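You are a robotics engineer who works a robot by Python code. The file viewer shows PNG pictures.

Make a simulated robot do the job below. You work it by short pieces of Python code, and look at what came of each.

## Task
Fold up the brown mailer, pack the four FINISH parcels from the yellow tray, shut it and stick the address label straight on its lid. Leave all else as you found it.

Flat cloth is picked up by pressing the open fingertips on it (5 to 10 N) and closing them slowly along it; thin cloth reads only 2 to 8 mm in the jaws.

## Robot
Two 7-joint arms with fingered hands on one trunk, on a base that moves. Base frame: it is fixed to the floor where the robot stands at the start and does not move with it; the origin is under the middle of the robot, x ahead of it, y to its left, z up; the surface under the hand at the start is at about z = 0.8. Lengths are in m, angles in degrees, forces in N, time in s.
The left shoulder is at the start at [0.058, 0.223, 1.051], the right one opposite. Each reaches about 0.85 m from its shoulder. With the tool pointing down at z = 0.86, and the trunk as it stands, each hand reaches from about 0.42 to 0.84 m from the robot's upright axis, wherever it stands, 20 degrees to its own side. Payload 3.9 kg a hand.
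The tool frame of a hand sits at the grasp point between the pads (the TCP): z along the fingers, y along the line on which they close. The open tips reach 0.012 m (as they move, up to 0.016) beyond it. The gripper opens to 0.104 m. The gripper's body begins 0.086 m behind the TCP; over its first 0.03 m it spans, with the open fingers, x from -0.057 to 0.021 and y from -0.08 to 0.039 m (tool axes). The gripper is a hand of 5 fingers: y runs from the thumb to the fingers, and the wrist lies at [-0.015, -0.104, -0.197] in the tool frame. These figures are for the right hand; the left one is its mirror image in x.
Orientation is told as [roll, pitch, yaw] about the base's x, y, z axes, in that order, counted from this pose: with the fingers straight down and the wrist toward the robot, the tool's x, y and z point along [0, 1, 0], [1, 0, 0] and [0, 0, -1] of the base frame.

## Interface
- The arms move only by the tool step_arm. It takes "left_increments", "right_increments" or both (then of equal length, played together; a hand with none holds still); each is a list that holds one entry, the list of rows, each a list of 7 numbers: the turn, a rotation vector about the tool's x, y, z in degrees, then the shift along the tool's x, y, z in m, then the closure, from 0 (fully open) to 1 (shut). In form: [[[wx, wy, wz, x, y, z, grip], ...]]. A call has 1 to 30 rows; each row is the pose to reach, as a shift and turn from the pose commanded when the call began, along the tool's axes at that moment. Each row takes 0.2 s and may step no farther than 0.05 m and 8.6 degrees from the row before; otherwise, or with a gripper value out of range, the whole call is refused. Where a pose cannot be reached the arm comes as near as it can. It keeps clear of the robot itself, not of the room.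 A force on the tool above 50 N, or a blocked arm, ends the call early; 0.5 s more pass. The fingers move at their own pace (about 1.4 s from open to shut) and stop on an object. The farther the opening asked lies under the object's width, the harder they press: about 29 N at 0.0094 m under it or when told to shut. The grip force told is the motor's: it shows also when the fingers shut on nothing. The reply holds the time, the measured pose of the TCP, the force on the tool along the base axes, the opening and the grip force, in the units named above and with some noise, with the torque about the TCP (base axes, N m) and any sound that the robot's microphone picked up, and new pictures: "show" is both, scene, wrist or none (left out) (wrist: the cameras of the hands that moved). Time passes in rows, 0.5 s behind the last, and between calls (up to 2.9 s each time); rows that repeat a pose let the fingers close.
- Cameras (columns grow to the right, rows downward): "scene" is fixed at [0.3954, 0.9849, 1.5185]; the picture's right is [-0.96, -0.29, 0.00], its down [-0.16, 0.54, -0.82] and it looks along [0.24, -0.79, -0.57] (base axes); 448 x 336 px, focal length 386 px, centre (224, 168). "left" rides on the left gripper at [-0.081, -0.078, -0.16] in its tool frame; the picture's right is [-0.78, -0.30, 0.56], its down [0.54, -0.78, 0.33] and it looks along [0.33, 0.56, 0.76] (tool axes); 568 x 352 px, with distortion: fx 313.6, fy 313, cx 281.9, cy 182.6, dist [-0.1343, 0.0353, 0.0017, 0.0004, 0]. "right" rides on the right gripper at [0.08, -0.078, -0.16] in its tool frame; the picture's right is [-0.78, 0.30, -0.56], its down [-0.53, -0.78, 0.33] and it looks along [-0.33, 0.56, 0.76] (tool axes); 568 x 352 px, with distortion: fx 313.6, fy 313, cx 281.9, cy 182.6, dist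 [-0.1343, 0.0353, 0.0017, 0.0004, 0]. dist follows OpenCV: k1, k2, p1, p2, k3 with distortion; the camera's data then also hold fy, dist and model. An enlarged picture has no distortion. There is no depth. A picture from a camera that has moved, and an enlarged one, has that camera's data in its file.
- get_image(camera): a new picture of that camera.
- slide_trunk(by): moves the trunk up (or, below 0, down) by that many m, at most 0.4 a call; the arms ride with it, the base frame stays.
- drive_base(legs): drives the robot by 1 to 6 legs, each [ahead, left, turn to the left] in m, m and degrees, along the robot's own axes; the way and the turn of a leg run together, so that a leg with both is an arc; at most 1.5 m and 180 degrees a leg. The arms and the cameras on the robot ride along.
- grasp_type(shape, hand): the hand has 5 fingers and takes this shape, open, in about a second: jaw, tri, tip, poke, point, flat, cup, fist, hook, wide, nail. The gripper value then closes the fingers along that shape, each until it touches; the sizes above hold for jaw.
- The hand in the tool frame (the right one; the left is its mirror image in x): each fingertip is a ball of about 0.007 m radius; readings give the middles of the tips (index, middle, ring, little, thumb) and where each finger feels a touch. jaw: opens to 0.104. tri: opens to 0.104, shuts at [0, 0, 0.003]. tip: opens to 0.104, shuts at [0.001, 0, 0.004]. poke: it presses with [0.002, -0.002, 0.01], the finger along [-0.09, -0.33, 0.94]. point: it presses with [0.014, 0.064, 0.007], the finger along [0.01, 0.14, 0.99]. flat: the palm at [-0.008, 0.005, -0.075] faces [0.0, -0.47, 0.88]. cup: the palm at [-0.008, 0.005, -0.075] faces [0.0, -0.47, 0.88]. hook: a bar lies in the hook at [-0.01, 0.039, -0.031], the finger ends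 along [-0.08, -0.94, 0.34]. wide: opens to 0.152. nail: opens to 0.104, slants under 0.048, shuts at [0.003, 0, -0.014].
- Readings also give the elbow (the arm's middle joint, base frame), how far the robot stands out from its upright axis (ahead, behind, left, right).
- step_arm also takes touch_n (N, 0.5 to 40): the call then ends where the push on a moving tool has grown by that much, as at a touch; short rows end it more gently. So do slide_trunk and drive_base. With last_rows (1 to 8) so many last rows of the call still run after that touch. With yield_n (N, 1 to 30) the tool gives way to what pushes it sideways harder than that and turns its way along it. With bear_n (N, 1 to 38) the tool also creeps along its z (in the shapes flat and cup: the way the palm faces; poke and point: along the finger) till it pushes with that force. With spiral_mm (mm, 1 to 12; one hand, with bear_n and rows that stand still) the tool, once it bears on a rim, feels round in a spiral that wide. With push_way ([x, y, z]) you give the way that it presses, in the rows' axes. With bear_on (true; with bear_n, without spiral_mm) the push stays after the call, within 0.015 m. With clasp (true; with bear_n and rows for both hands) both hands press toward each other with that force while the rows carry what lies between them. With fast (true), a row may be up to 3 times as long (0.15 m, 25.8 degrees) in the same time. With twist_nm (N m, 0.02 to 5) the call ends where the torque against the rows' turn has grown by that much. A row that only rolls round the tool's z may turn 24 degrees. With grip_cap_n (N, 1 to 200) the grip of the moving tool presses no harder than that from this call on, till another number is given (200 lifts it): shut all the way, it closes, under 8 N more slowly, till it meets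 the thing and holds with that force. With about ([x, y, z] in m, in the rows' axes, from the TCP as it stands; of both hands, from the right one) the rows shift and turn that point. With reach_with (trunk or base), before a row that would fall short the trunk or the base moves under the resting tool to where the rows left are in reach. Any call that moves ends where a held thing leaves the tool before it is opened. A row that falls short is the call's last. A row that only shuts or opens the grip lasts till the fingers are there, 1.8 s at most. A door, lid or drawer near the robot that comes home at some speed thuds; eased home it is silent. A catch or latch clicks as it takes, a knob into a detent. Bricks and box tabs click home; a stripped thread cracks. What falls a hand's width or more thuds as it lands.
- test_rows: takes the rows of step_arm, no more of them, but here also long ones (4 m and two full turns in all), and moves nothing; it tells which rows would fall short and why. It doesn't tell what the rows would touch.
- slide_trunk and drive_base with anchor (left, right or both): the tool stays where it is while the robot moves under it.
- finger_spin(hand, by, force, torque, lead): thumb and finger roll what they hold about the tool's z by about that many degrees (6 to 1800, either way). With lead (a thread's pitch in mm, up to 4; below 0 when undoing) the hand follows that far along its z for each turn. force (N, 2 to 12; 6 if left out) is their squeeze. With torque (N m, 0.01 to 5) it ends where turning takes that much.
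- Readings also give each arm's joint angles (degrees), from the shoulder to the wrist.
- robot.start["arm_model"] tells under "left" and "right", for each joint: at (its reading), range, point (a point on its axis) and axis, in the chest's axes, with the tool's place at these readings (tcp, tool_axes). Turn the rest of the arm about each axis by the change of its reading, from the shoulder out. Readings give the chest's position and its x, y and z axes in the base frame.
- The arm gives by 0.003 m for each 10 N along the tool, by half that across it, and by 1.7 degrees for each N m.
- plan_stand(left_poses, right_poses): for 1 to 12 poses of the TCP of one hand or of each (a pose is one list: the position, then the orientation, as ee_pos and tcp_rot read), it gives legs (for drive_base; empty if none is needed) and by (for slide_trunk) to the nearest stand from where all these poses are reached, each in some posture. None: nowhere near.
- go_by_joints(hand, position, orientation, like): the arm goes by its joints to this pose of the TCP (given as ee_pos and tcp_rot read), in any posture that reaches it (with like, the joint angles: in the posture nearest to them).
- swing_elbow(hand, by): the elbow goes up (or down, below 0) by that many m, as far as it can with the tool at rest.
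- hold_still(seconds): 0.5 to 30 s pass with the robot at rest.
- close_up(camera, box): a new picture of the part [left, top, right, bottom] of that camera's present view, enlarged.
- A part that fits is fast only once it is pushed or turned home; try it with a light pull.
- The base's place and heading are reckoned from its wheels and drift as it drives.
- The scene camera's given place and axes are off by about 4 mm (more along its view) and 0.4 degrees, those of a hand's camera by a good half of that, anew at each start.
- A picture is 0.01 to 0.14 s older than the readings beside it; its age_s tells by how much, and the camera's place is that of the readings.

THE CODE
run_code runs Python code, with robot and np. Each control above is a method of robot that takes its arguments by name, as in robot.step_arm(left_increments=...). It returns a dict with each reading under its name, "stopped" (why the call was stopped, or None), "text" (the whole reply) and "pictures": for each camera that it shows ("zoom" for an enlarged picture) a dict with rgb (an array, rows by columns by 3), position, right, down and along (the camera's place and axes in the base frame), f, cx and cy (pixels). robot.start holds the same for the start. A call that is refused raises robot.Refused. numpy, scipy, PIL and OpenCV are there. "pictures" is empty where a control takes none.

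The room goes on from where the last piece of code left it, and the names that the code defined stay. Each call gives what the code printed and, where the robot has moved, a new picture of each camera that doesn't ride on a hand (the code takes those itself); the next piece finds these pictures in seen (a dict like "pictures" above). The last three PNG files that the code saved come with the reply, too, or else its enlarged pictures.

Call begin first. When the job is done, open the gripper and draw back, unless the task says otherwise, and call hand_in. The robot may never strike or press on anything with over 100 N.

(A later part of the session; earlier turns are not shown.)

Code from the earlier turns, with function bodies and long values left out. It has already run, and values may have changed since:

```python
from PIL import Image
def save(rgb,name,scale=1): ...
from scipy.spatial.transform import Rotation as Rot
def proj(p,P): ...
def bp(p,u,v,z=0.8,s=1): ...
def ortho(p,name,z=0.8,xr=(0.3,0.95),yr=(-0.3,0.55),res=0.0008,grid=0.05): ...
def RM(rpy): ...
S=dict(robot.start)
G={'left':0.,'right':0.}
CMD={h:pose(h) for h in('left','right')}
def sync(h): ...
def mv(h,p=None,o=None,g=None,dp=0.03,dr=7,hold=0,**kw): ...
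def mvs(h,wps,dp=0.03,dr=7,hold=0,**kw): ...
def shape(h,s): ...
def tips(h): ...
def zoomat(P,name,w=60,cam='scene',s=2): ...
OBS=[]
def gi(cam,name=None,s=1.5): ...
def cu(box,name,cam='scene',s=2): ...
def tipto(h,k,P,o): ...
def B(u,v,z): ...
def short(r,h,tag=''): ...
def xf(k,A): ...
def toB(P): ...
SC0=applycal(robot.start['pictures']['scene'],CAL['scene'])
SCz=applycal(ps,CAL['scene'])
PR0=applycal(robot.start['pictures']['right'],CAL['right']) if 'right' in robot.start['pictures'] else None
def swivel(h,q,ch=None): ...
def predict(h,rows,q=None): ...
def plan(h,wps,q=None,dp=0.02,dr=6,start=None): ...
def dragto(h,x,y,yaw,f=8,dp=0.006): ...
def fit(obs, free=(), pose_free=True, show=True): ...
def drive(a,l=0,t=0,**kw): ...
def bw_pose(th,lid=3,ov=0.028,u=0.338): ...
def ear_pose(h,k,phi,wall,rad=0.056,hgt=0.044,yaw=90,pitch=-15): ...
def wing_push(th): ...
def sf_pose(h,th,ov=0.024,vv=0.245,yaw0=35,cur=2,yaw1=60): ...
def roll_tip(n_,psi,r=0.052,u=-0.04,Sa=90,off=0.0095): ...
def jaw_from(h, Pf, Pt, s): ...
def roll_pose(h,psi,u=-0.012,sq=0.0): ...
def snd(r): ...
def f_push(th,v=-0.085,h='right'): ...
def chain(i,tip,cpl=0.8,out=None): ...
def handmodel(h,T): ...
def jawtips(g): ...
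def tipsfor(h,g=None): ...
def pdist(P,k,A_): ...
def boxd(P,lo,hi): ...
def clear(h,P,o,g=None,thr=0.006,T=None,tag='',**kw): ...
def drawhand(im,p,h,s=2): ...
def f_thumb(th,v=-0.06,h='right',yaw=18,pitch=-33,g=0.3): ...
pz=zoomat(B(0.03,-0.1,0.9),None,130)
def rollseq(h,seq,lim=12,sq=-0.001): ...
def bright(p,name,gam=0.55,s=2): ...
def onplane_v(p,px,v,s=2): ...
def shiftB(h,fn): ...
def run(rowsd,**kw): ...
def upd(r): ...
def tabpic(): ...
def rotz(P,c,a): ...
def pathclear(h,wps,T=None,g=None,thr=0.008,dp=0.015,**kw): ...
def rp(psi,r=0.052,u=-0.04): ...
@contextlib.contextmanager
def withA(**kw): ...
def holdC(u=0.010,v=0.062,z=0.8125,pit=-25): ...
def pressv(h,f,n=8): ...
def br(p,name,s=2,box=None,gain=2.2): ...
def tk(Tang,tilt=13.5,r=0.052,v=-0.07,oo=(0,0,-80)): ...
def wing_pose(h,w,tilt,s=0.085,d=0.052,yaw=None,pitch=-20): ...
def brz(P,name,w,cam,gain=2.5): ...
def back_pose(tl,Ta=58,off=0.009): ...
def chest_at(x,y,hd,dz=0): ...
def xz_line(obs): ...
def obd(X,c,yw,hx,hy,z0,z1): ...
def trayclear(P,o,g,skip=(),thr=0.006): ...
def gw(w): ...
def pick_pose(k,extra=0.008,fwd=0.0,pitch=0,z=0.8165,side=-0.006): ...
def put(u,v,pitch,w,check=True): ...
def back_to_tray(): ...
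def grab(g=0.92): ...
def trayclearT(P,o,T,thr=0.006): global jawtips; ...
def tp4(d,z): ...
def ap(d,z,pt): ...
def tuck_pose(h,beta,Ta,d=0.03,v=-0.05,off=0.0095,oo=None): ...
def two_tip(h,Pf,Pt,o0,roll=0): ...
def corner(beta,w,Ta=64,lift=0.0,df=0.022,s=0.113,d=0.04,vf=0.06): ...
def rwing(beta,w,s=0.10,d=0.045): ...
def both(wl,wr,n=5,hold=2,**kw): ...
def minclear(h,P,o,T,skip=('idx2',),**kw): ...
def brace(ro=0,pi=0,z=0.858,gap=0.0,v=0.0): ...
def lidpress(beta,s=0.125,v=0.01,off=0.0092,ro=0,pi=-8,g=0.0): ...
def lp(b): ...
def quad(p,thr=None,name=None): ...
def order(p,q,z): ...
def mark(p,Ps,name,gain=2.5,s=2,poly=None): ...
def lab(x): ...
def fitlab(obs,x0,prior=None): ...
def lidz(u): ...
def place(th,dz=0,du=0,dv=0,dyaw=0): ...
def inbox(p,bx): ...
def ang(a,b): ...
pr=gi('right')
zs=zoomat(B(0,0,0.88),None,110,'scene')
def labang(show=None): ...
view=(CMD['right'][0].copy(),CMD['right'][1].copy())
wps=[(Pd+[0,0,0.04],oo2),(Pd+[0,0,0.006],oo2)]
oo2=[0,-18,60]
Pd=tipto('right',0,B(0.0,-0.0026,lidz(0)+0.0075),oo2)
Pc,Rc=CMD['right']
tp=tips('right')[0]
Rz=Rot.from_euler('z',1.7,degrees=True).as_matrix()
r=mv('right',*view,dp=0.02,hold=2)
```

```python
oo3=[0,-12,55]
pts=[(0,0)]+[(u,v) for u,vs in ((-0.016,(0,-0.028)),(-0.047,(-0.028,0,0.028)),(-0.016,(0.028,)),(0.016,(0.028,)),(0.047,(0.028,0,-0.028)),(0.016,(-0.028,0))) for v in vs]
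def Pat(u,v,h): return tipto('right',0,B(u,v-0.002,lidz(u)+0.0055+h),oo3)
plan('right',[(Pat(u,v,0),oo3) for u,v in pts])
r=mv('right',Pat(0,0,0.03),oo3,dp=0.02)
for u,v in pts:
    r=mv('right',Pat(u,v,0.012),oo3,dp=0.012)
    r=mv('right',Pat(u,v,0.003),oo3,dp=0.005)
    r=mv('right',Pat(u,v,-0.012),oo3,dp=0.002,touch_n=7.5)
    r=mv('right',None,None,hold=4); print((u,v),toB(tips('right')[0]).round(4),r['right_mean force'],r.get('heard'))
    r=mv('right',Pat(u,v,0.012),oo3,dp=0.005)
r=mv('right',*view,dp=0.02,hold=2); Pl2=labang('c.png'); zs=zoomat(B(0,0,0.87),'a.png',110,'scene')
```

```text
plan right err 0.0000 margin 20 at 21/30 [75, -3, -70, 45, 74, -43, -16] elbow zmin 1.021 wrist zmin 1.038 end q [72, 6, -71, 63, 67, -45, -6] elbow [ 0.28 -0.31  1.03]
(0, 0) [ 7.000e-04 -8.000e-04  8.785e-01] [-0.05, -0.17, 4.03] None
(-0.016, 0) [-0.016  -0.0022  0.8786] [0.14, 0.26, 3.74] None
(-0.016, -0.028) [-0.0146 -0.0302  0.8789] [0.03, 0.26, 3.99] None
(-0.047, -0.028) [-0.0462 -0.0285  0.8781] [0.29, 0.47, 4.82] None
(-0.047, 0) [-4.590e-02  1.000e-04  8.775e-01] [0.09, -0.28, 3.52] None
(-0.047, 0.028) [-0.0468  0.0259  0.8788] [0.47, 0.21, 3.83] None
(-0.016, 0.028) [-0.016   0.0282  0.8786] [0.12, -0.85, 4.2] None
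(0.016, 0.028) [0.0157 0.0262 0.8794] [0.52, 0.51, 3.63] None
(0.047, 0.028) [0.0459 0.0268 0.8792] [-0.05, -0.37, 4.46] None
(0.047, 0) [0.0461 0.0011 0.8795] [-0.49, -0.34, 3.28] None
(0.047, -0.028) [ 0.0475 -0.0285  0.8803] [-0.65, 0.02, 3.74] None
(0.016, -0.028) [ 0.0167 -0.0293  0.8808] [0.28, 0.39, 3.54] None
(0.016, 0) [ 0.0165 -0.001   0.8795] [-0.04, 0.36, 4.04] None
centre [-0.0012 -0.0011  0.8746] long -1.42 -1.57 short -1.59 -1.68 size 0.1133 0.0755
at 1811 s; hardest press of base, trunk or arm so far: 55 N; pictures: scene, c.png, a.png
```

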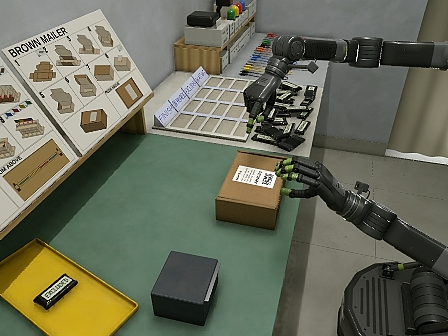

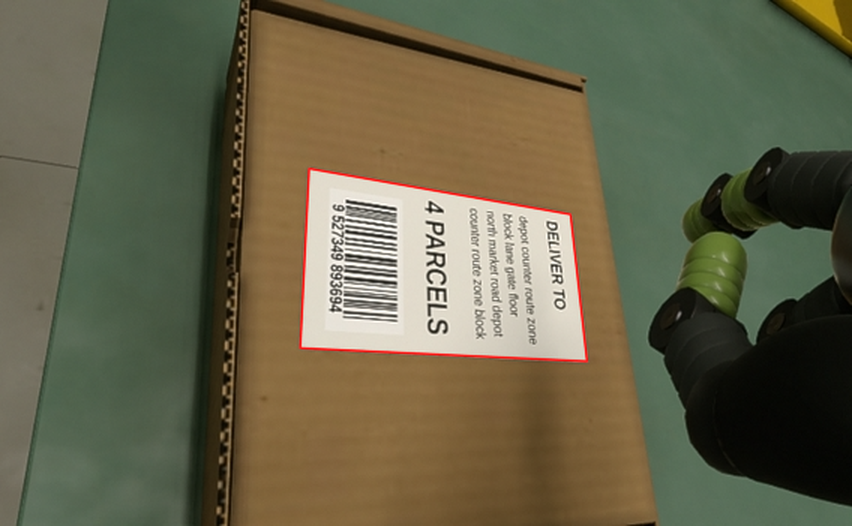

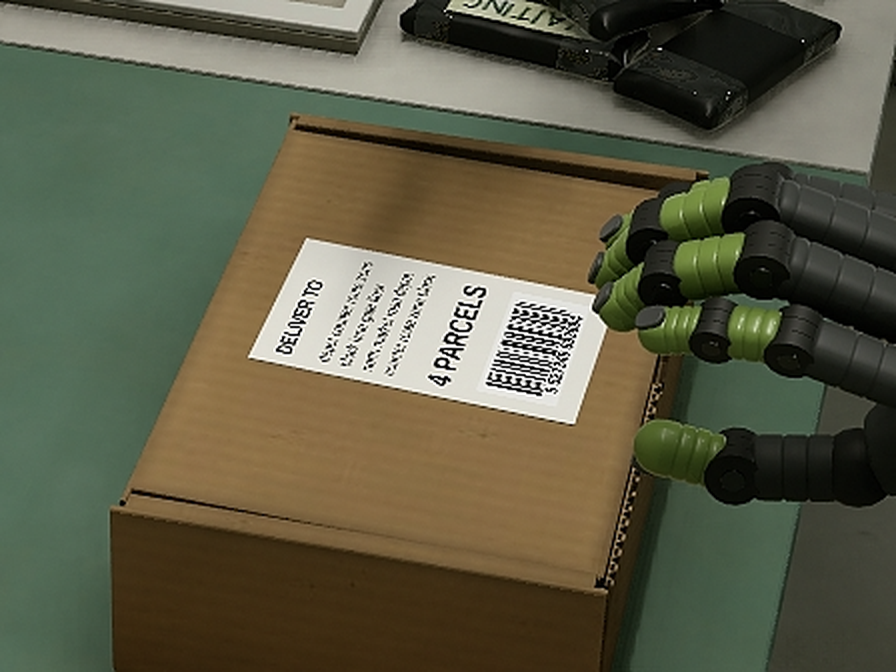

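```python
oo3=[0,-18,60]
zs0=zoomat(B(0,0,0.87),None,110,'scene')
r=mv('right',Pat(0,0,0.02),oo3,dp=0.02); r=mv('right',Pat(0,0,0.003),oo3,dp=0.005)
r=mv('right',Pat(0,0,-0.012),oo3,dp=0.002,touch_n=5)
r=pressv('right',10,12); r=upd(robot.hold_still(seconds=2)); short(r,'right')
r=pressv('right',5,8)
Pc,Rc=CMD['right']; pw=[float(x) for x in Rc.T@np.array([0,0,-1.])]
print(toB(tips('right')[0]))
r=run({'right':[(Pc+[0,0.001*i,0],Rc,G['right']) for i in range(1,9)]+[(Pc+[0,0.008,0],Rc,G['right'])]*3},bear_n=5,push_way=pw); short(r,'right'); print(toB(tips('right')[0]))
r=mv('right',CMD['right'][0]+[0,0,0.02],None,dp=0.004); r=mv('right',*view,dp=0.02,hold=2)
Pl3=labang('c.png'); zs=zoomat(B(0,0,0.87),'a.png',110,'scene')
d=np.abs(zs['rgb'].astype(int)-zs0['rgb'].astype(int)).max(2); save(np.clip(d*3,0,255).astype(np.uint8),'b.png',2)
```

```text
press r [0.5428, 0.0424, 0.8563] F [-0.35, -1.12, 8.18] [[0.0131, 0.0612, 0.0029], None, None, None, None]  
 r [0.543, 0.0426, 0.8561] F [-0.09, -0.76, 10.2] [[0.0143, 0.0626, 0.0035], None, None, None, None]  
press r [0.5444, 0.0421, 0.8599] F [0.59, 0.87, 7.18] [[0.0138, 0.0598, 0.005], None, None, None, None]  
[ 0.0021 -0.0025  0.8783]
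 r [0.5422, 0.0491, 0.8584] F [-0.23, -1.66, 4.36] [[0.0141, 0.0617, 0.0046], None, None, None, None]  
[-8.00e-04  4.60e-03  8.78e-01]
centre [-4.000e-04 -1.600e-03  8.746e-01] long -1.57 -1.67 short -1.75 -1.75 size 0.1134 0.0754
at 1828 s; hardest press of base, trunk or arm so far: 55 N; pictures: scene, c.png, a.png, b.png
```

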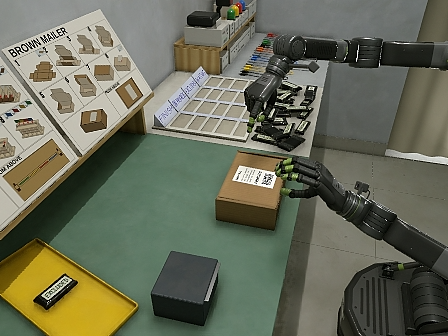

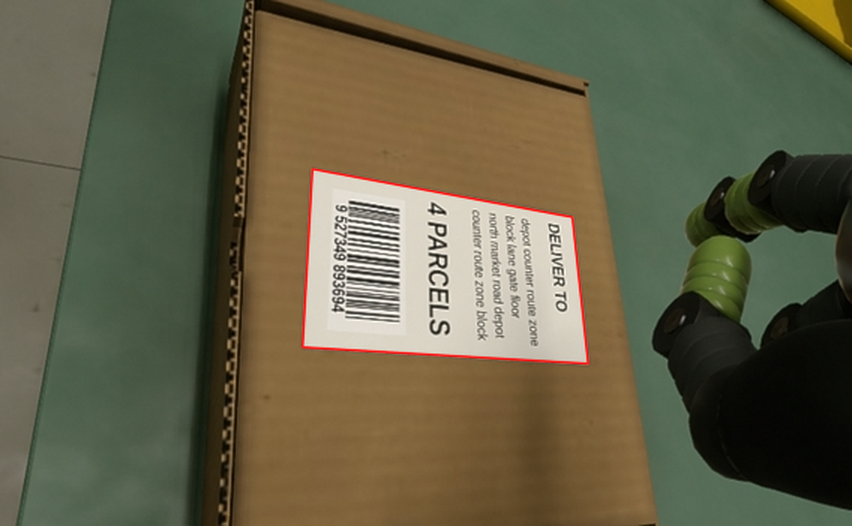

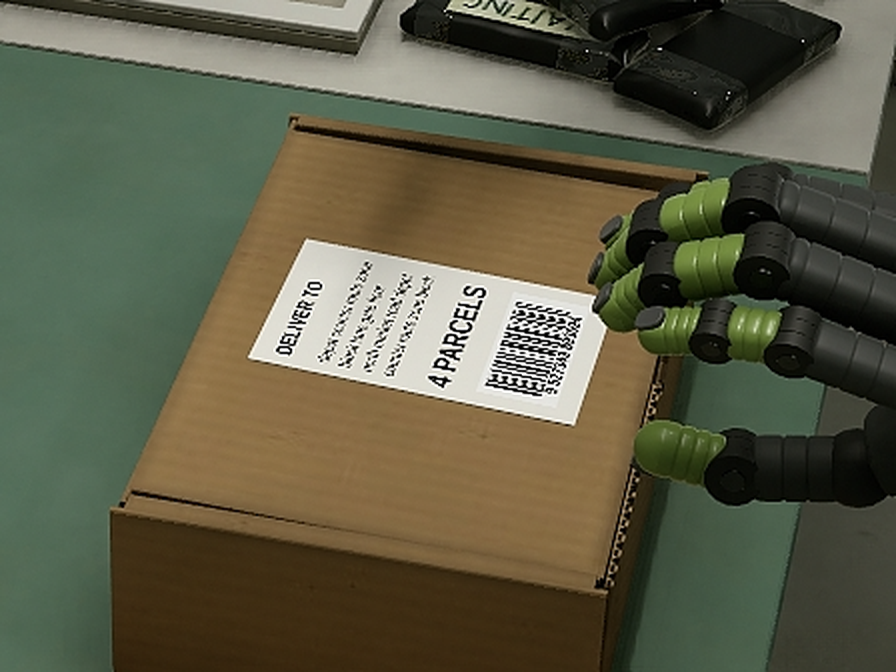

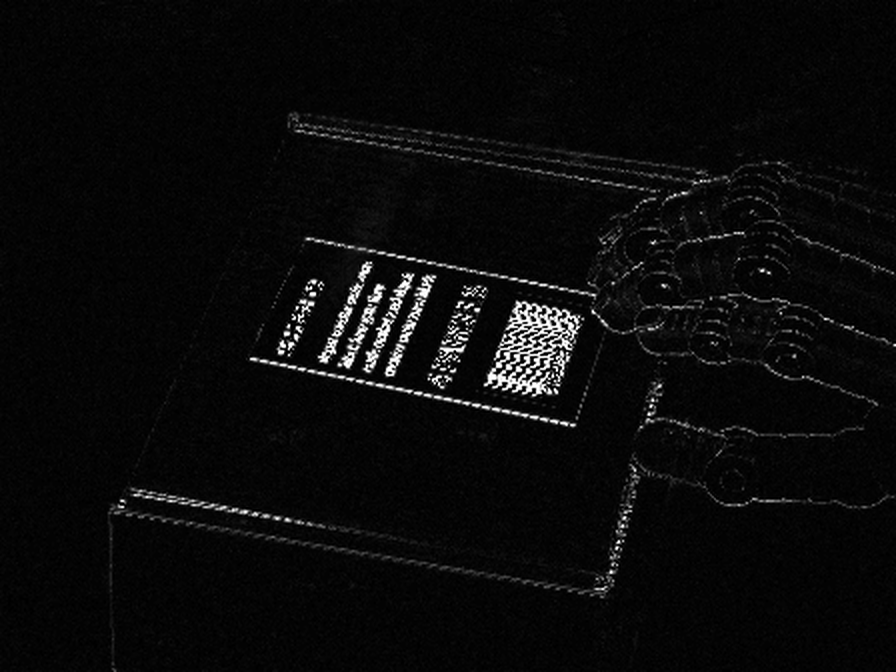

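```python
r=mv('right',np.r_[0.53,0.0,1.0],[0,-12,45],dp=0.02,hold=1)
shape('right','flat'); r=upd(robot.hold_still(seconds=1.5)); TF=np.array(S['right_fingertips']); print(TF)
for pi in (-8,-12,-16):
    oo4=[0,pi,45]; P=tipto('right',1,B(0.01,0.008,lidz(0)+0.007),oo4); print(pi,(P+TF@RM(oo4).T).round(4).tolist())
    clear('right',P,oo4,T=TF,thr=0.015); plan('right',[(P+[0,0,0.03],oo4),(P,oo4)])
```

```text
[[ 0.0118  0.0956 -0.0242]
 [-0.0111  0.106  -0.0198]
 [-0.0333  0.0969 -0.0232]
 [-0.0554  0.0753 -0.0352]
 [ 0.0405  0.0574 -0.0466]]
-8 [[0.5462, 0.1195, 0.8846], [0.5701, 0.111, 0.8817], [0.5791, 0.0886, 0.8838], [0.5784, 0.0566, 0.8926], [0.4969, 0.1108, 0.9014]]
 mid2-lid -1, rng2-lid 1, idx2-lid 2, mid1-lid 9, lit2-lid 9, rng1-lid 11
plan right err 0.0000 margin 33 at 8/9 [72, 10, -81, 81, 47, -51, 30] elbow zmin 1.027 wrist zmin 1.028 end q [72, 10, -81, 81, 47, -51, 30] elbow [ 0.28 -0.33  1.03]
-12 [[0.5461, 0.1193, 0.8838], [0.5701, 0.111, 0.8817], [0.579, 0.0885, 0.8831], [0.5779, 0.0562, 0.8903], [0.4961, 0.1099, 0.8978]]
 mid2-lid -1, rng2-lid -0, idx2-lid 1, lit2-lid 7, mid1-lid 8, rng1-lid 9, idx1-lid 14
plan right err 0.0000 margin 34 at 9/10 [69, 11, -80, 83, 42, -47, 32] elbow zmin 1.011 wrist zmin 1.012 end q [69, 11, -80, 83, 42, -47, 32] elbow [ 0.27 -0.34  1.01]
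-16 [[0.546, 0.1193, 0.883], [0.5701, 0.111, 0.8817], [0.5789, 0.0884, 0.8824], [0.5775, 0.0558, 0.888], [0.4953, 0.1092, 0.894]]
 mid2-lid -1, rng2-lid -1, idx2-lid 1, lit2-lid 5, mid1-lid 6, rng1-lid 7, idx1-lid 12, lit1-lid 12, thb2-lid 13
plan right err 0.0000 margin 35 at 9/10 [66, 12, -79, 83, 37, -43, 33] elbow zmin 0.997 wrist zmin 0.994 end q [66, 12, -79, 83, 37, -43, 33] elbow [ 0.26 -0.34  1.  ]
at 1831 s; hardest press of base, trunk or arm so far: 55 N; pictures: scene
```

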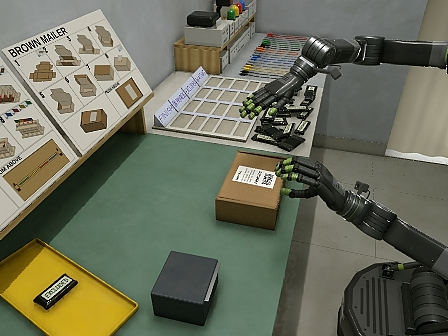

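```python
oo4=[0,-14,45]; P=tipto('right',1,B(0.008,0.003,lidz(0)+0.007),oo4)
zs0=zoomat(B(0,0,0.87),None,110,'scene')
r=mvs('right',[(P+[0,0,0.04],oo4),(P+[0,0,0.005],oo4)],dp=0.015); r=mv('right',None,None,hold=1)
r=mv('right',P+[0,0,-0.012],None,dp=0.002,touch_n=5); short(r,'right')
r=pressv('right',12,12); r=upd(robot.hold_still(seconds=2)); short(r,'right')
r=pressv('right',6,10)
Pc,Rc=CMD['right']; pw=[float(x) for x in Rc.T@np.array([0,0,-1.])]; print(tips('right')[1])
r=run({'right':[(Pc+[0,-0.001*i,0],Rc,G['right']) for i in range(1,9)]+[(Pc+[0,-0.008,0],Rc,G['right'])]*3},bear_n=6,push_way=pw); short(r,'right'); print(tips('right')[1])
zoomat(B(0,0,0.87),'c.png',110,'scene')
r=mv('right',CMD['right'][0]+[0,0,0.02],None,dp=0.004); r=mv('right',np.r_[0.50,-0.08,1.02],[0,-12,45],dp=0.02,hold=2)
zs=zoomat(B(0,0,0.87),'a.png',110,'scene')
d=np.abs(zs['rgb'].astype(int)-zs0['rgb'].astype(int)).max(2); save(np.clip(d*3,0,255).astype(np.uint8),'b.png',2)
```

```text
r [0.4922, 0.0435, 0.8307] F [0.3, 0.1, 3.4] [None, [-0.0098, 0.1061, -0.0158], [-0.0325, 0.0959, -0.0178], None, None] stopped in row 9 (right hand): the force on the tool changed by as much as was asked; the commanded pose now lies on the row's line, as far along as the tool got 
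press r [0.491, 0.0457, 0.8267] F [-0.53, -1.64, 9.41] [[0.0125, 0.0945, -0.0203], [-0.01, 0.1073, -0.0173], [-0.0329, 0.0967, -0.0203], None, None]  
 r [0.4932, 0.0458, 0.83] F [0.13, -1.19, 12.88] [[0.0121, 0.0939, -0.0197], [-0.0105, 0.1058, -0.0154], [-0.0327, 0.0964, -0.0197], None, None]  
press r [0.4919, 0.0444, 0.833] F [0.77, 0.23, 8.58] [None, [-0.0116, 0.1041, -0.0144], None, None, None]  
[0.5688 0.1052 0.8789]
 r [0.4903, 0.0381, 0.8324] F [-0.02, 2.64, 5.71] [None, [-0.0094, 0.1052, -0.0157], None, None, None]  
[0.5662 0.1003 0.8797]
at 1852 s; hardest press of base, trunk or arm so far: 55 N; pictures: scene, c.png, a.png, b.png
```

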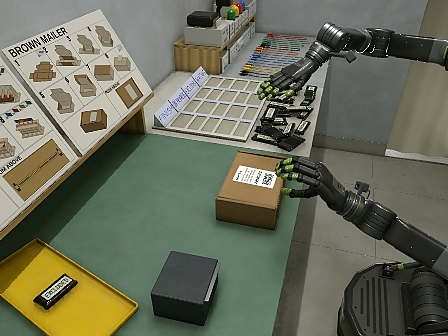

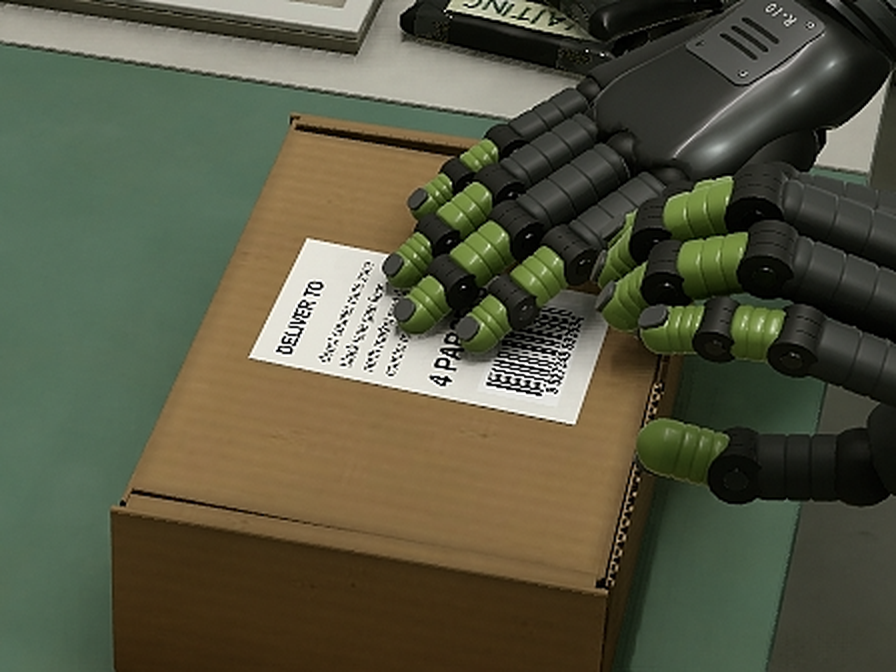

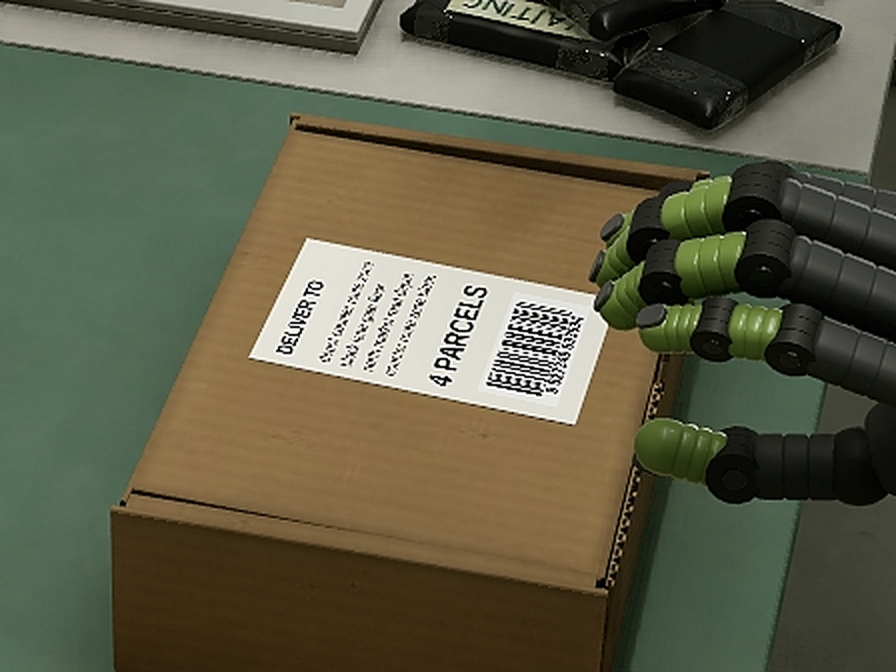

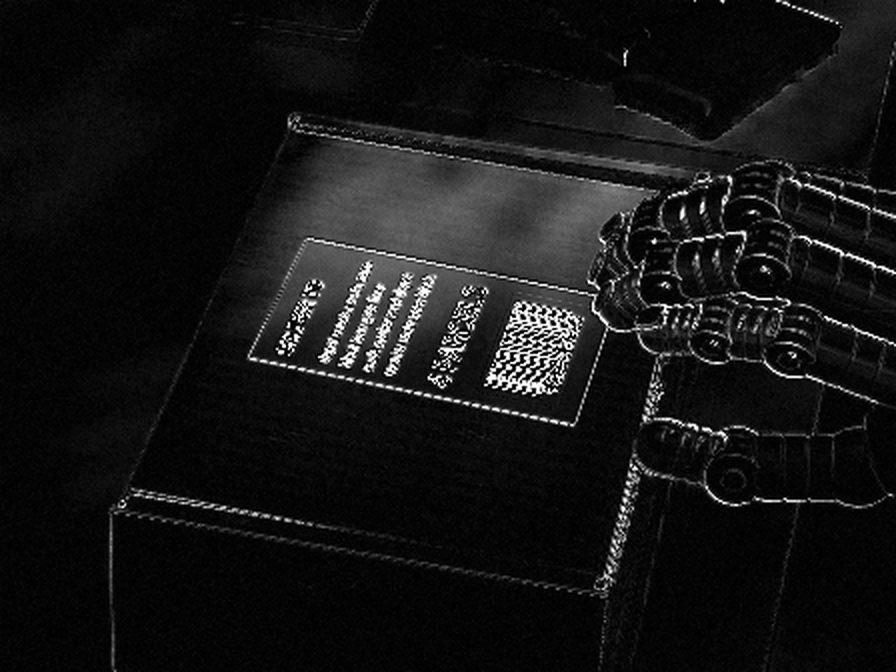

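```python
def info(n):
    v=globals()[n]
    if isinstance(v,dict) and 'rgb' in v: print(n,v['rgb'].shape,np.round(v['position'],3),round(v['f']),round(v['cx']),round(v['cy']))
    else: print(n,type(v),len(v))
for n in ('SC0','SCz','OBS'): info(n)
for n,v in list(globals().items()):
    if isinstance(v,dict) and 'rgb' in v and 'position' in v:
        try:
            P=np.array([0.49,-0.25,0.82]); d=P-v['position']; u,w=proj(v,P); H,W_=v['rgb'].shape[:2]
            if d@v['along']>0.3*np.linalg.norm(d) and 0<u<W_ and 0<w<H: print(n,np.round(v['position'],2),round(v['f']),'mm/px %.2f'%(np.linalg.norm(d)/v['f']*1000),(round(u),round(w)))
        except Exception as ex: pass
if isinstance(OBS,(list,tuple)):
    for o in OBS[:30]: print([type(x).__name__ if not isinstance(x,dict) else np.round(x['position'],2).tolist() for x in o] if isinstance(o,(list,tuple)) else type(o))
```

```text
SC0 (336, 448, 3) [0.393 0.986 1.517] 386 224 168
SCz (336, 448, 3) [0.393 0.986 1.517] 786 232 67
OBS <class 'list'> 13
ps [0.39 0.99 1.52] 386 mm/px 3.69 (295, 135)
ps0 [0.4  0.98 1.52] 386 mm/px 3.68 (297, 137)
pz [0.39 0.99 1.52] 1323 mm/px 1.07 (283, 84)
SC0 [0.39 0.99 1.52] 386 mm/px 3.69 (295, 135)
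SC1 [0.39 0.99 1.52] 386 mm/px 3.69 (295, 135)
PR0 [0.36 0.12 1.25] 314 mm/px 1.86 (332, 320)
pS [0.39 0.99 1.52] 386 mm/px 3.69 (295, 135)
['str', [0.39, 0.34, 1.18], 'list']
['str', [0.39, -0.03, 1.17], 'list']
['str', [0.4, 0.98, 1.52], 'list']
['str', [0.38, 0.24, 1.13], 'list']
['str', [0.38, 0.05, 1.11], 'list']
['str', [0.36, 0.26, 1.16], 'list']
['str', [0.35, 0.02, 1.14], 'list']
['str', [0.44, 0.32, 1.11], 'list']
['str', [0.44, -0.04, 1.09], 'list']
['str', [0.51, 0.32, 1.17], 'list']
['str', [0.51, -0.03, 1.15], 'list']
['str', [0.36, 0.38, 1.05], 'list']
['str', [0.36, -0.09, 1.03], 'list']
at 1852 s; hardest press of base, trunk or arm so far: 55 N; pictures: none, as the robot has not moved
```

```python
def cover(p):
    P=np.array([[0.47,-0.19,0.82],[0.48,-0.30,0.82],[0.55,-0.25,0.82]]); out=[]
    for q in P:
        d=q-p['position']; u,w=proj(p,q); H,W_=p['rgb'].shape[:2]
        out.append(bool(d@p['along']>0.45*np.linalg.norm(d) and 0<u<W_ and 0<w<H))
    return out
for i,o in enumerate(OBS): print(i,o[0],cover(o[1]),round(o[1]['f']))
print(cover(SCz),cover(PR0),cover(pz))
r=mv('right',np.r_[0.50,0.05,1.08],[0,-12,45],dp=0.03,hold=2)
shape('right','jaw')
zn=cu([240,80,340,155],'b.png','scene',2)
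save(SCz['rgb'],'a.png',2); save(PR0['rgb'],'c.png',2)
```

```text
0 left [False, False, False] 314
1 right [False, False, False] 314
2 scene [True, True, True] 386
3 left [False, False, False] 314
4 right [False, False, True] 314
5 left [False, False, False] 314
6 right [True, False, True] 314
7 left [False, False, False] 314
8 right [False, False, False] 314
9 left [False, False, False] 314
10 right [False, False, False] 314
11 left [False, False, False] 314
12 right [False, False, False] 314
[True, False, False] [True, True, True] [True, True, True]
at 1854 s; hardest press of base, trunk or arm so far: 55 N; pictures: scene, b.png, a.png, c.png
```

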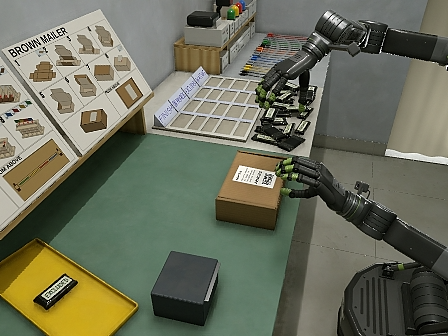

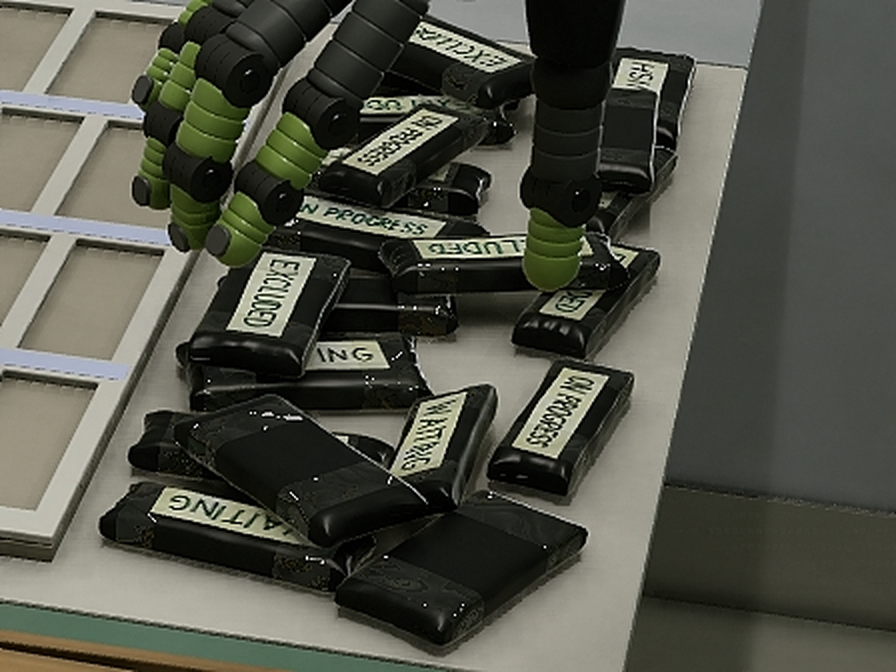

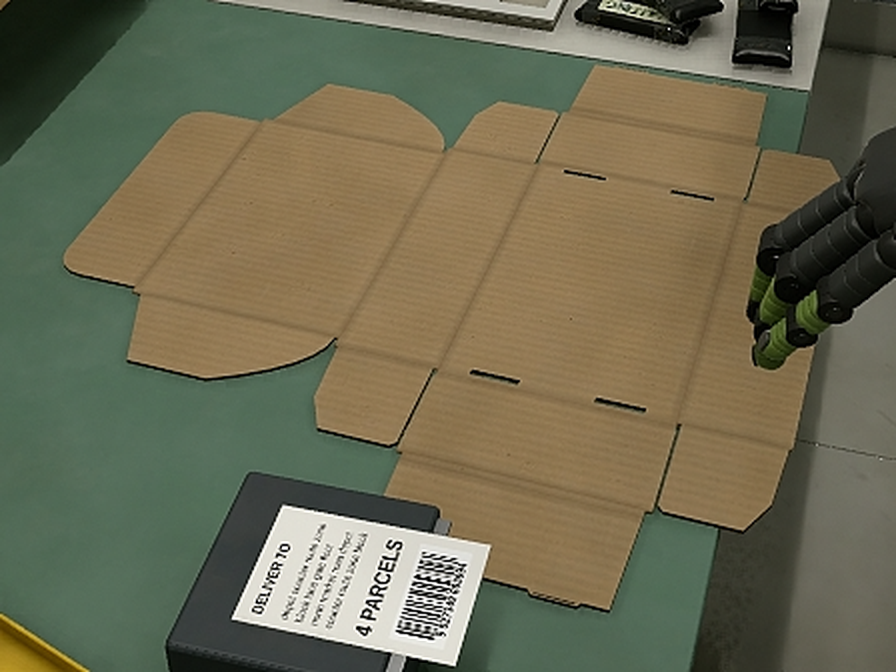

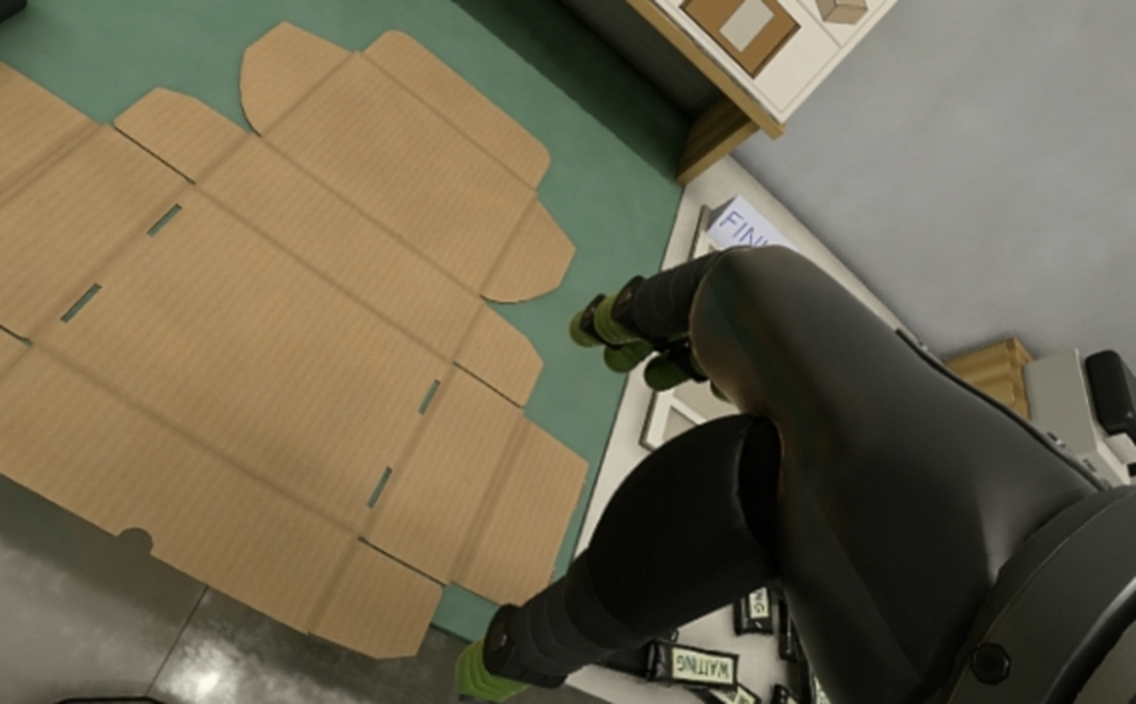

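```python
wps=[(np.r_[0.50,-0.15,1.08],[0,-20,25]),(np.r_[0.43,-0.38,1.10],[0,-30,0])]
plan('right',wps); r=mvs('right',wps); short(r,'right'); print(S['right_elbow'])
pn=gi('scene'); zn=cu([240,80,340,155],None,'scene',2)
def crop(p,b,s): return np.array(Image.fromarray(p['rgb'][b[1]:b[3],b[0]:b[2]]).resize(((b[2]-b[0])*s,(b[3]-b[1])*s),Image.LANCZOS))
g=lambda im,k=1.6: np.clip(255*(im/255.*k)**0.8,0,255).astype(np.uint8)
b=[245,78,325,153]
save(np.hstack([g(crop(SC0,b,8)),g(crop(pn,b,8))]),'a.png',1)
br(zn,'b.png',2,gain=1.5); br(pz,'c.png',2,gain=1.5)
```

```text
plan right err 0.0000 margin 13 at 22/23 [87, 81, -65, 131, 48, -62, 58] elbow zmin 1.137 wrist zmin 1.219 end q [87, 81, -65, 131, 48, -62, 58] elbow [ 0.04 -0.61  1.14]
 r [0.4283, -0.3825, 1.0989] F [0.1, -0.9, 0.4] None  
[0.0344, -0.6065, 1.1437]
at 1860 s; hardest press of base, trunk or arm so far: 55 N; pictures: scene, a.png, b.png, c.png
```

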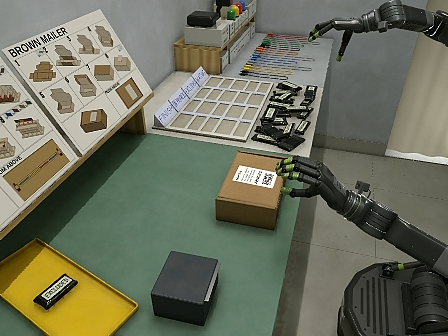

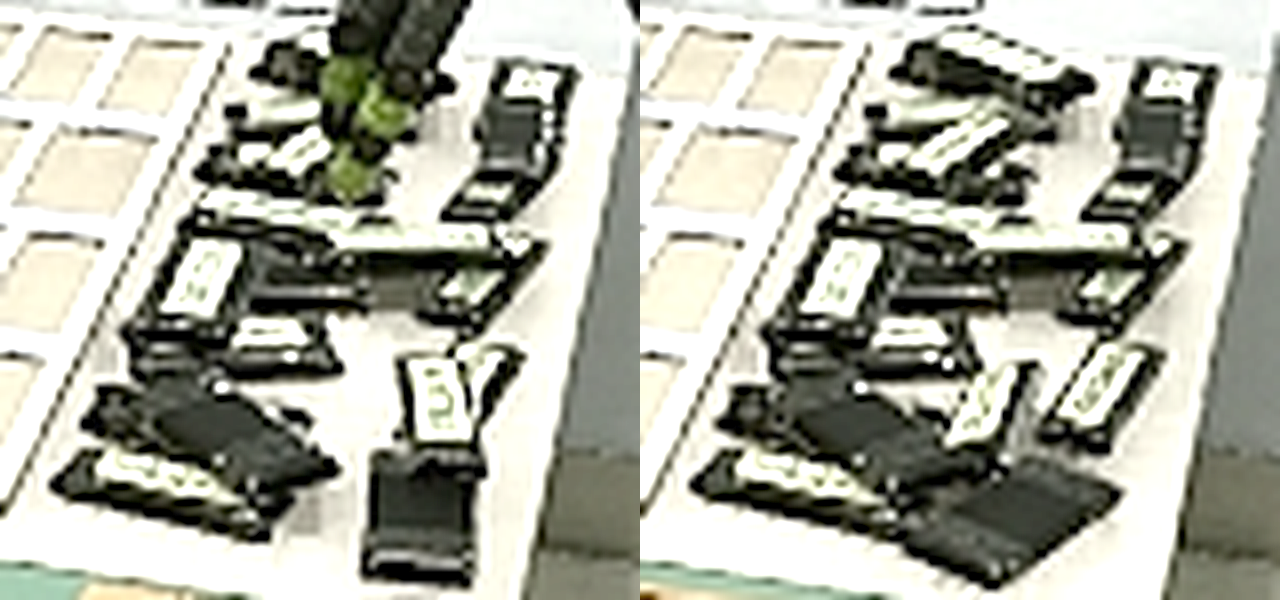

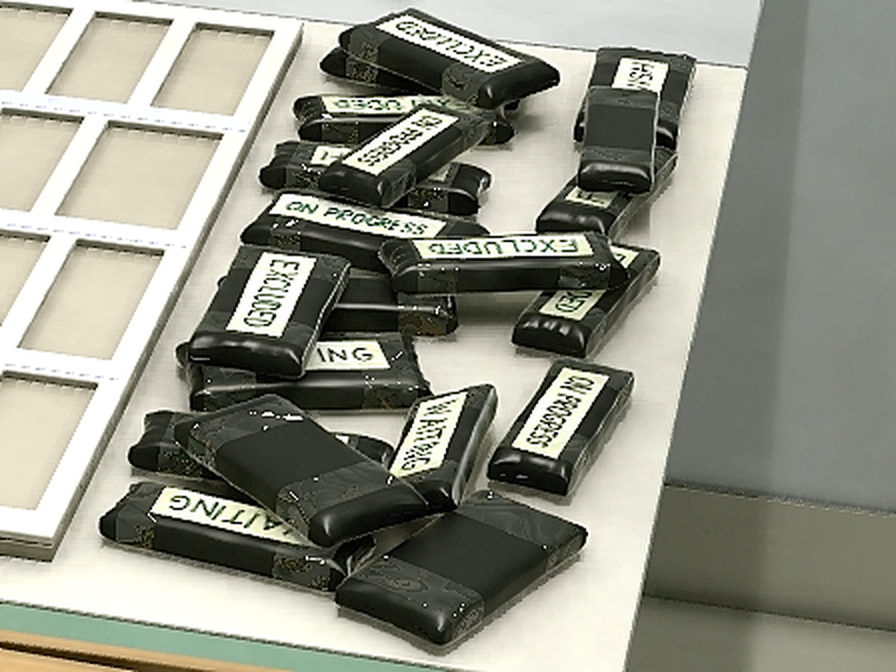

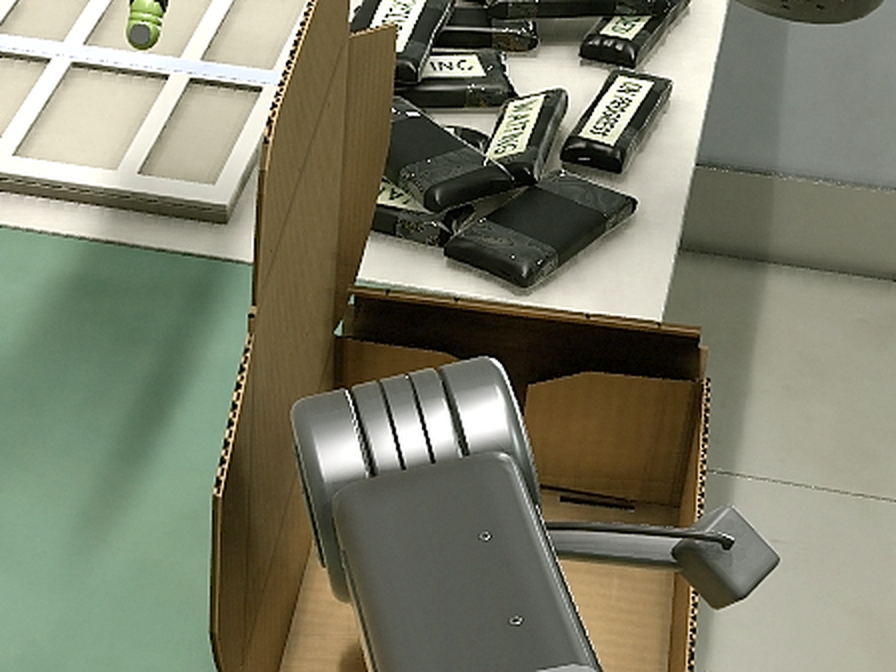

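```python
wps=[(np.r_[0.52,-0.30,1.02],[0,0,20])]
plan('right',wps); r=mvs('right',wps); r=mv('right',None,None,hold=2); short(r,'right'); print(S['right_elbow'],S['right_joint angles'])
pr=gi('right'); br(pr,'c.png',2,gain=1.5)
def o2(p,z=0.822,gain=1.6):
    q=dict(p); q['rgb']=g(p['rgb'],gain); return ortho(q,'t.png',z,(0.41,0.66),(-0.40,-0.10),0.0005)
a=o2(SC0); b_=o2(zn); c_=o2(PR0); d_=o2(pr)
save(np.hstack([a,b_]),'a.png',1); save(np.hstack([c_,d_]),'b.png',1); br(pr,'c.png',2,gain=1.5)
```

```text
plan right err 0.0000 margin 17 at 0/8 [84, 77, -64, 127, 51, -63, 53] elbow zmin 1.132 wrist zmin 1.217 end q [89, 49, -70, 93, 74, -72, 22] elbow [ 0.2  -0.53  1.13]
 r [0.5195, -0.2993, 1.021] F [0.0, -0.14, 0.24] None  
[0.1962, -0.5259, 1.1352] [89.7, 49.8, -71.1, 93.2, 74.4, -71.7, 22.3]
at 1862 s; hardest press of base, trunk or arm so far: 55 N; pictures: scene, a.png, b.png, c.png
```

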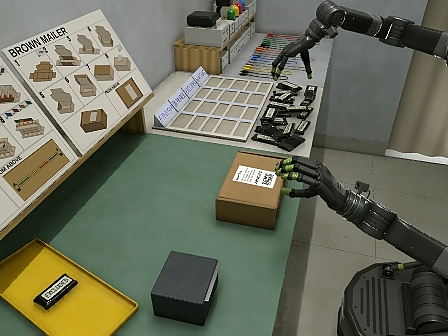

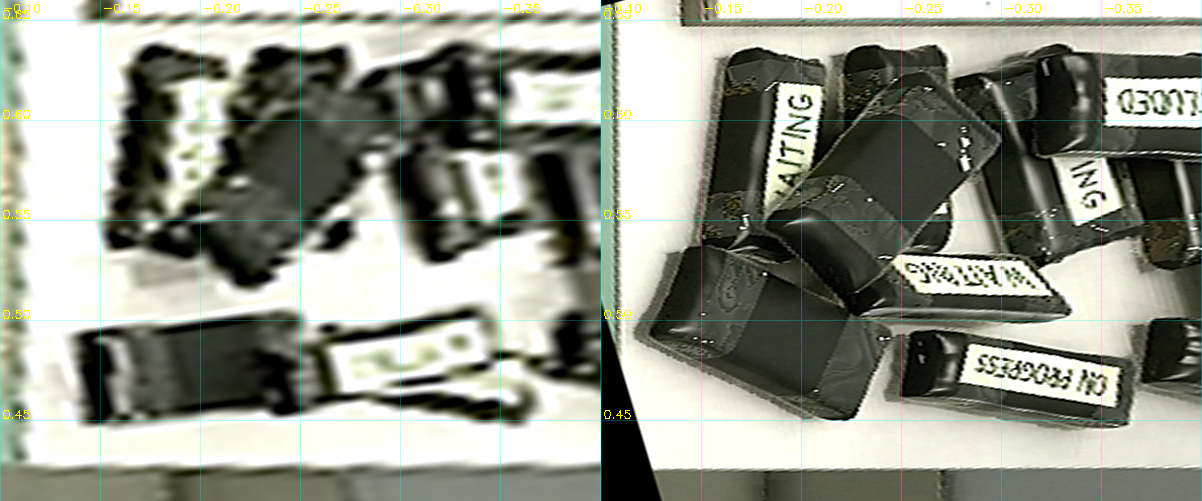

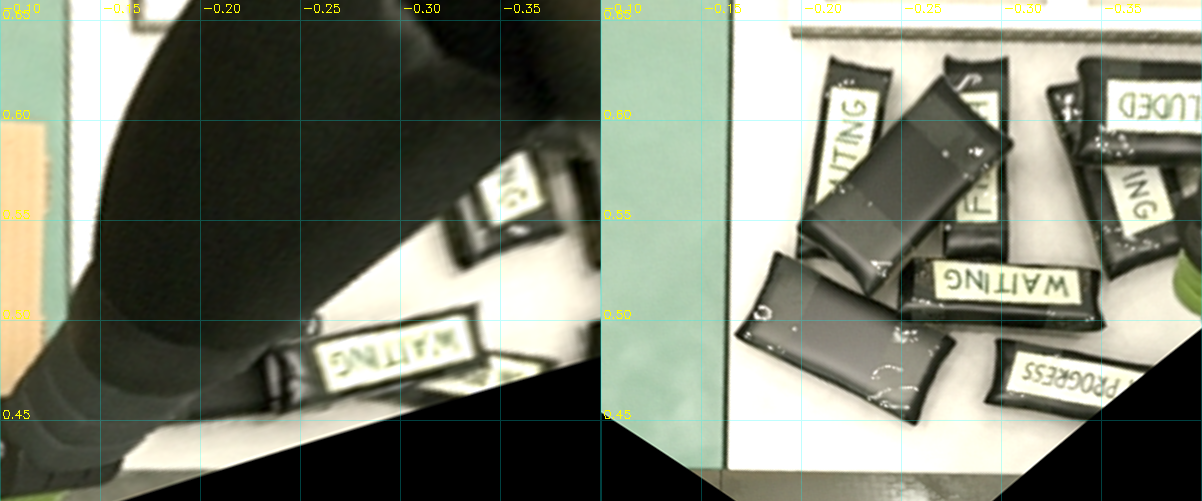

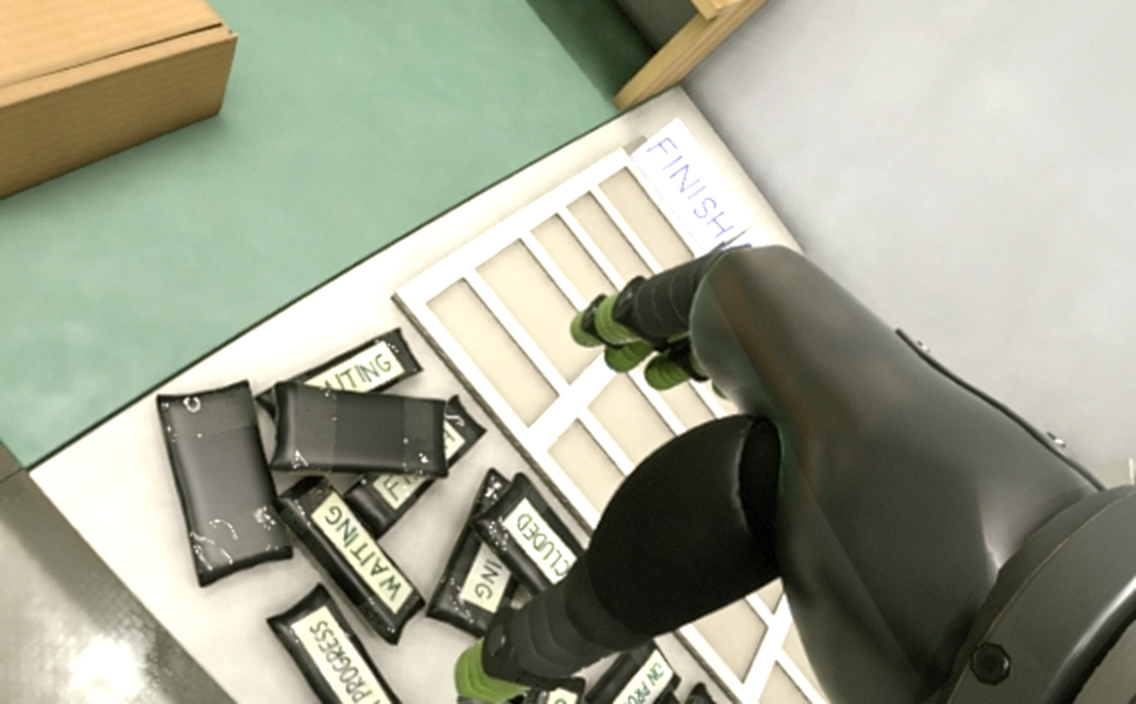

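```python
print(pr['position'].round(3))
Cb=np.array([bp(pr,u,v,0.81,2) for u,v in ((157,395),(249,381),(292,556),(200,586))]); print(Cb.round(4))
cb=Cb.mean(0); nb=(Cb[0]+Cb[1])/2; fb=(Cb[2]+Cb[3])/2; print(cb.round(4),ang(fb,nb),np.linalg.norm(nb-fb),np.linalg.norm(Cb[0]-Cb[1]))
Cw_=np.array([bp(pr,u,v,0.812,2) for u,v in ((277,500),(322,476),(424,600),(395,643))]); print(Cw_.round(4),Cw_.mean(0).round(4))
oob=[0,0,ang(fb,nb)]
r=mv('right',np.r_[cb[:2],0.95],oob,dp=0.025,hold=1); print(S['right_elbow'],S['right_joint angles'])
shape('right','wide'); r=upd(robot.hold_still(seconds=1.2)); WT={}
for gg in (0.2,0.28,0.36):
    r=mv('right',None,None,gg,hold=4); WT[gg]=np.array(S['right_fingertips']); print(gg,S['right_opening'],WT[gg].round(4).tolist())
pr2=gi('right'); br(pr2,'c.png',2,gain=1.5)
```

```text
[ 0.419 -0.248  1.181]
[[ 0.4952 -0.1639  0.81  ]
 [ 0.5387 -0.1864  0.81  ]
 [ 0.4919 -0.2779  0.81  ]
 [ 0.4484 -0.2569  0.81  ]]
[ 0.4936 -0.2213  0.81  ] 63.073688283580864 0.10341001384847322 0.04896977294457848
[[ 0.5058 -0.2492  0.812 ]
 [ 0.5336 -0.2555  0.812 ]
 [ 0.5284 -0.3503  0.812 ]
 [ 0.4993 -0.3541  0.812 ]] [ 0.5168 -0.3023  0.812 ]
[0.2179, -0.4996, 1.0909] [81.6, 43.0, -70.2, 87.3, 94.3, -66.6, -23.7]
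0.2 0.1239 [[0.0064, 0.0659, -0.0014], [-0.0113, 0.0673, -0.0019], [-0.0275, 0.0688, -0.0043], [-0.0438, 0.0643, -0.0259], [0.0001, -0.0668, -0.0034]]
0.28 0.1068 [[0.0055, 0.0601, 0.002], [-0.0108, 0.0624, 0.0032], [-0.0278, 0.0636, -0.0011], [-0.0442, 0.061, -0.0219], [-0.0003, -0.0638, 0.0002]]
0.36 0.0954 [[0.0055, 0.0545, 0.0041], [-0.011, 0.0559, 0.0038], [-0.0277, 0.0558, -0.0003], [-0.0436, 0.0554, -0.0175], [-0.0008, -0.0574, 0.0019]]
at 1870 s; hardest press of base, trunk or arm so far: 55 N; pictures: scene, c.png
```

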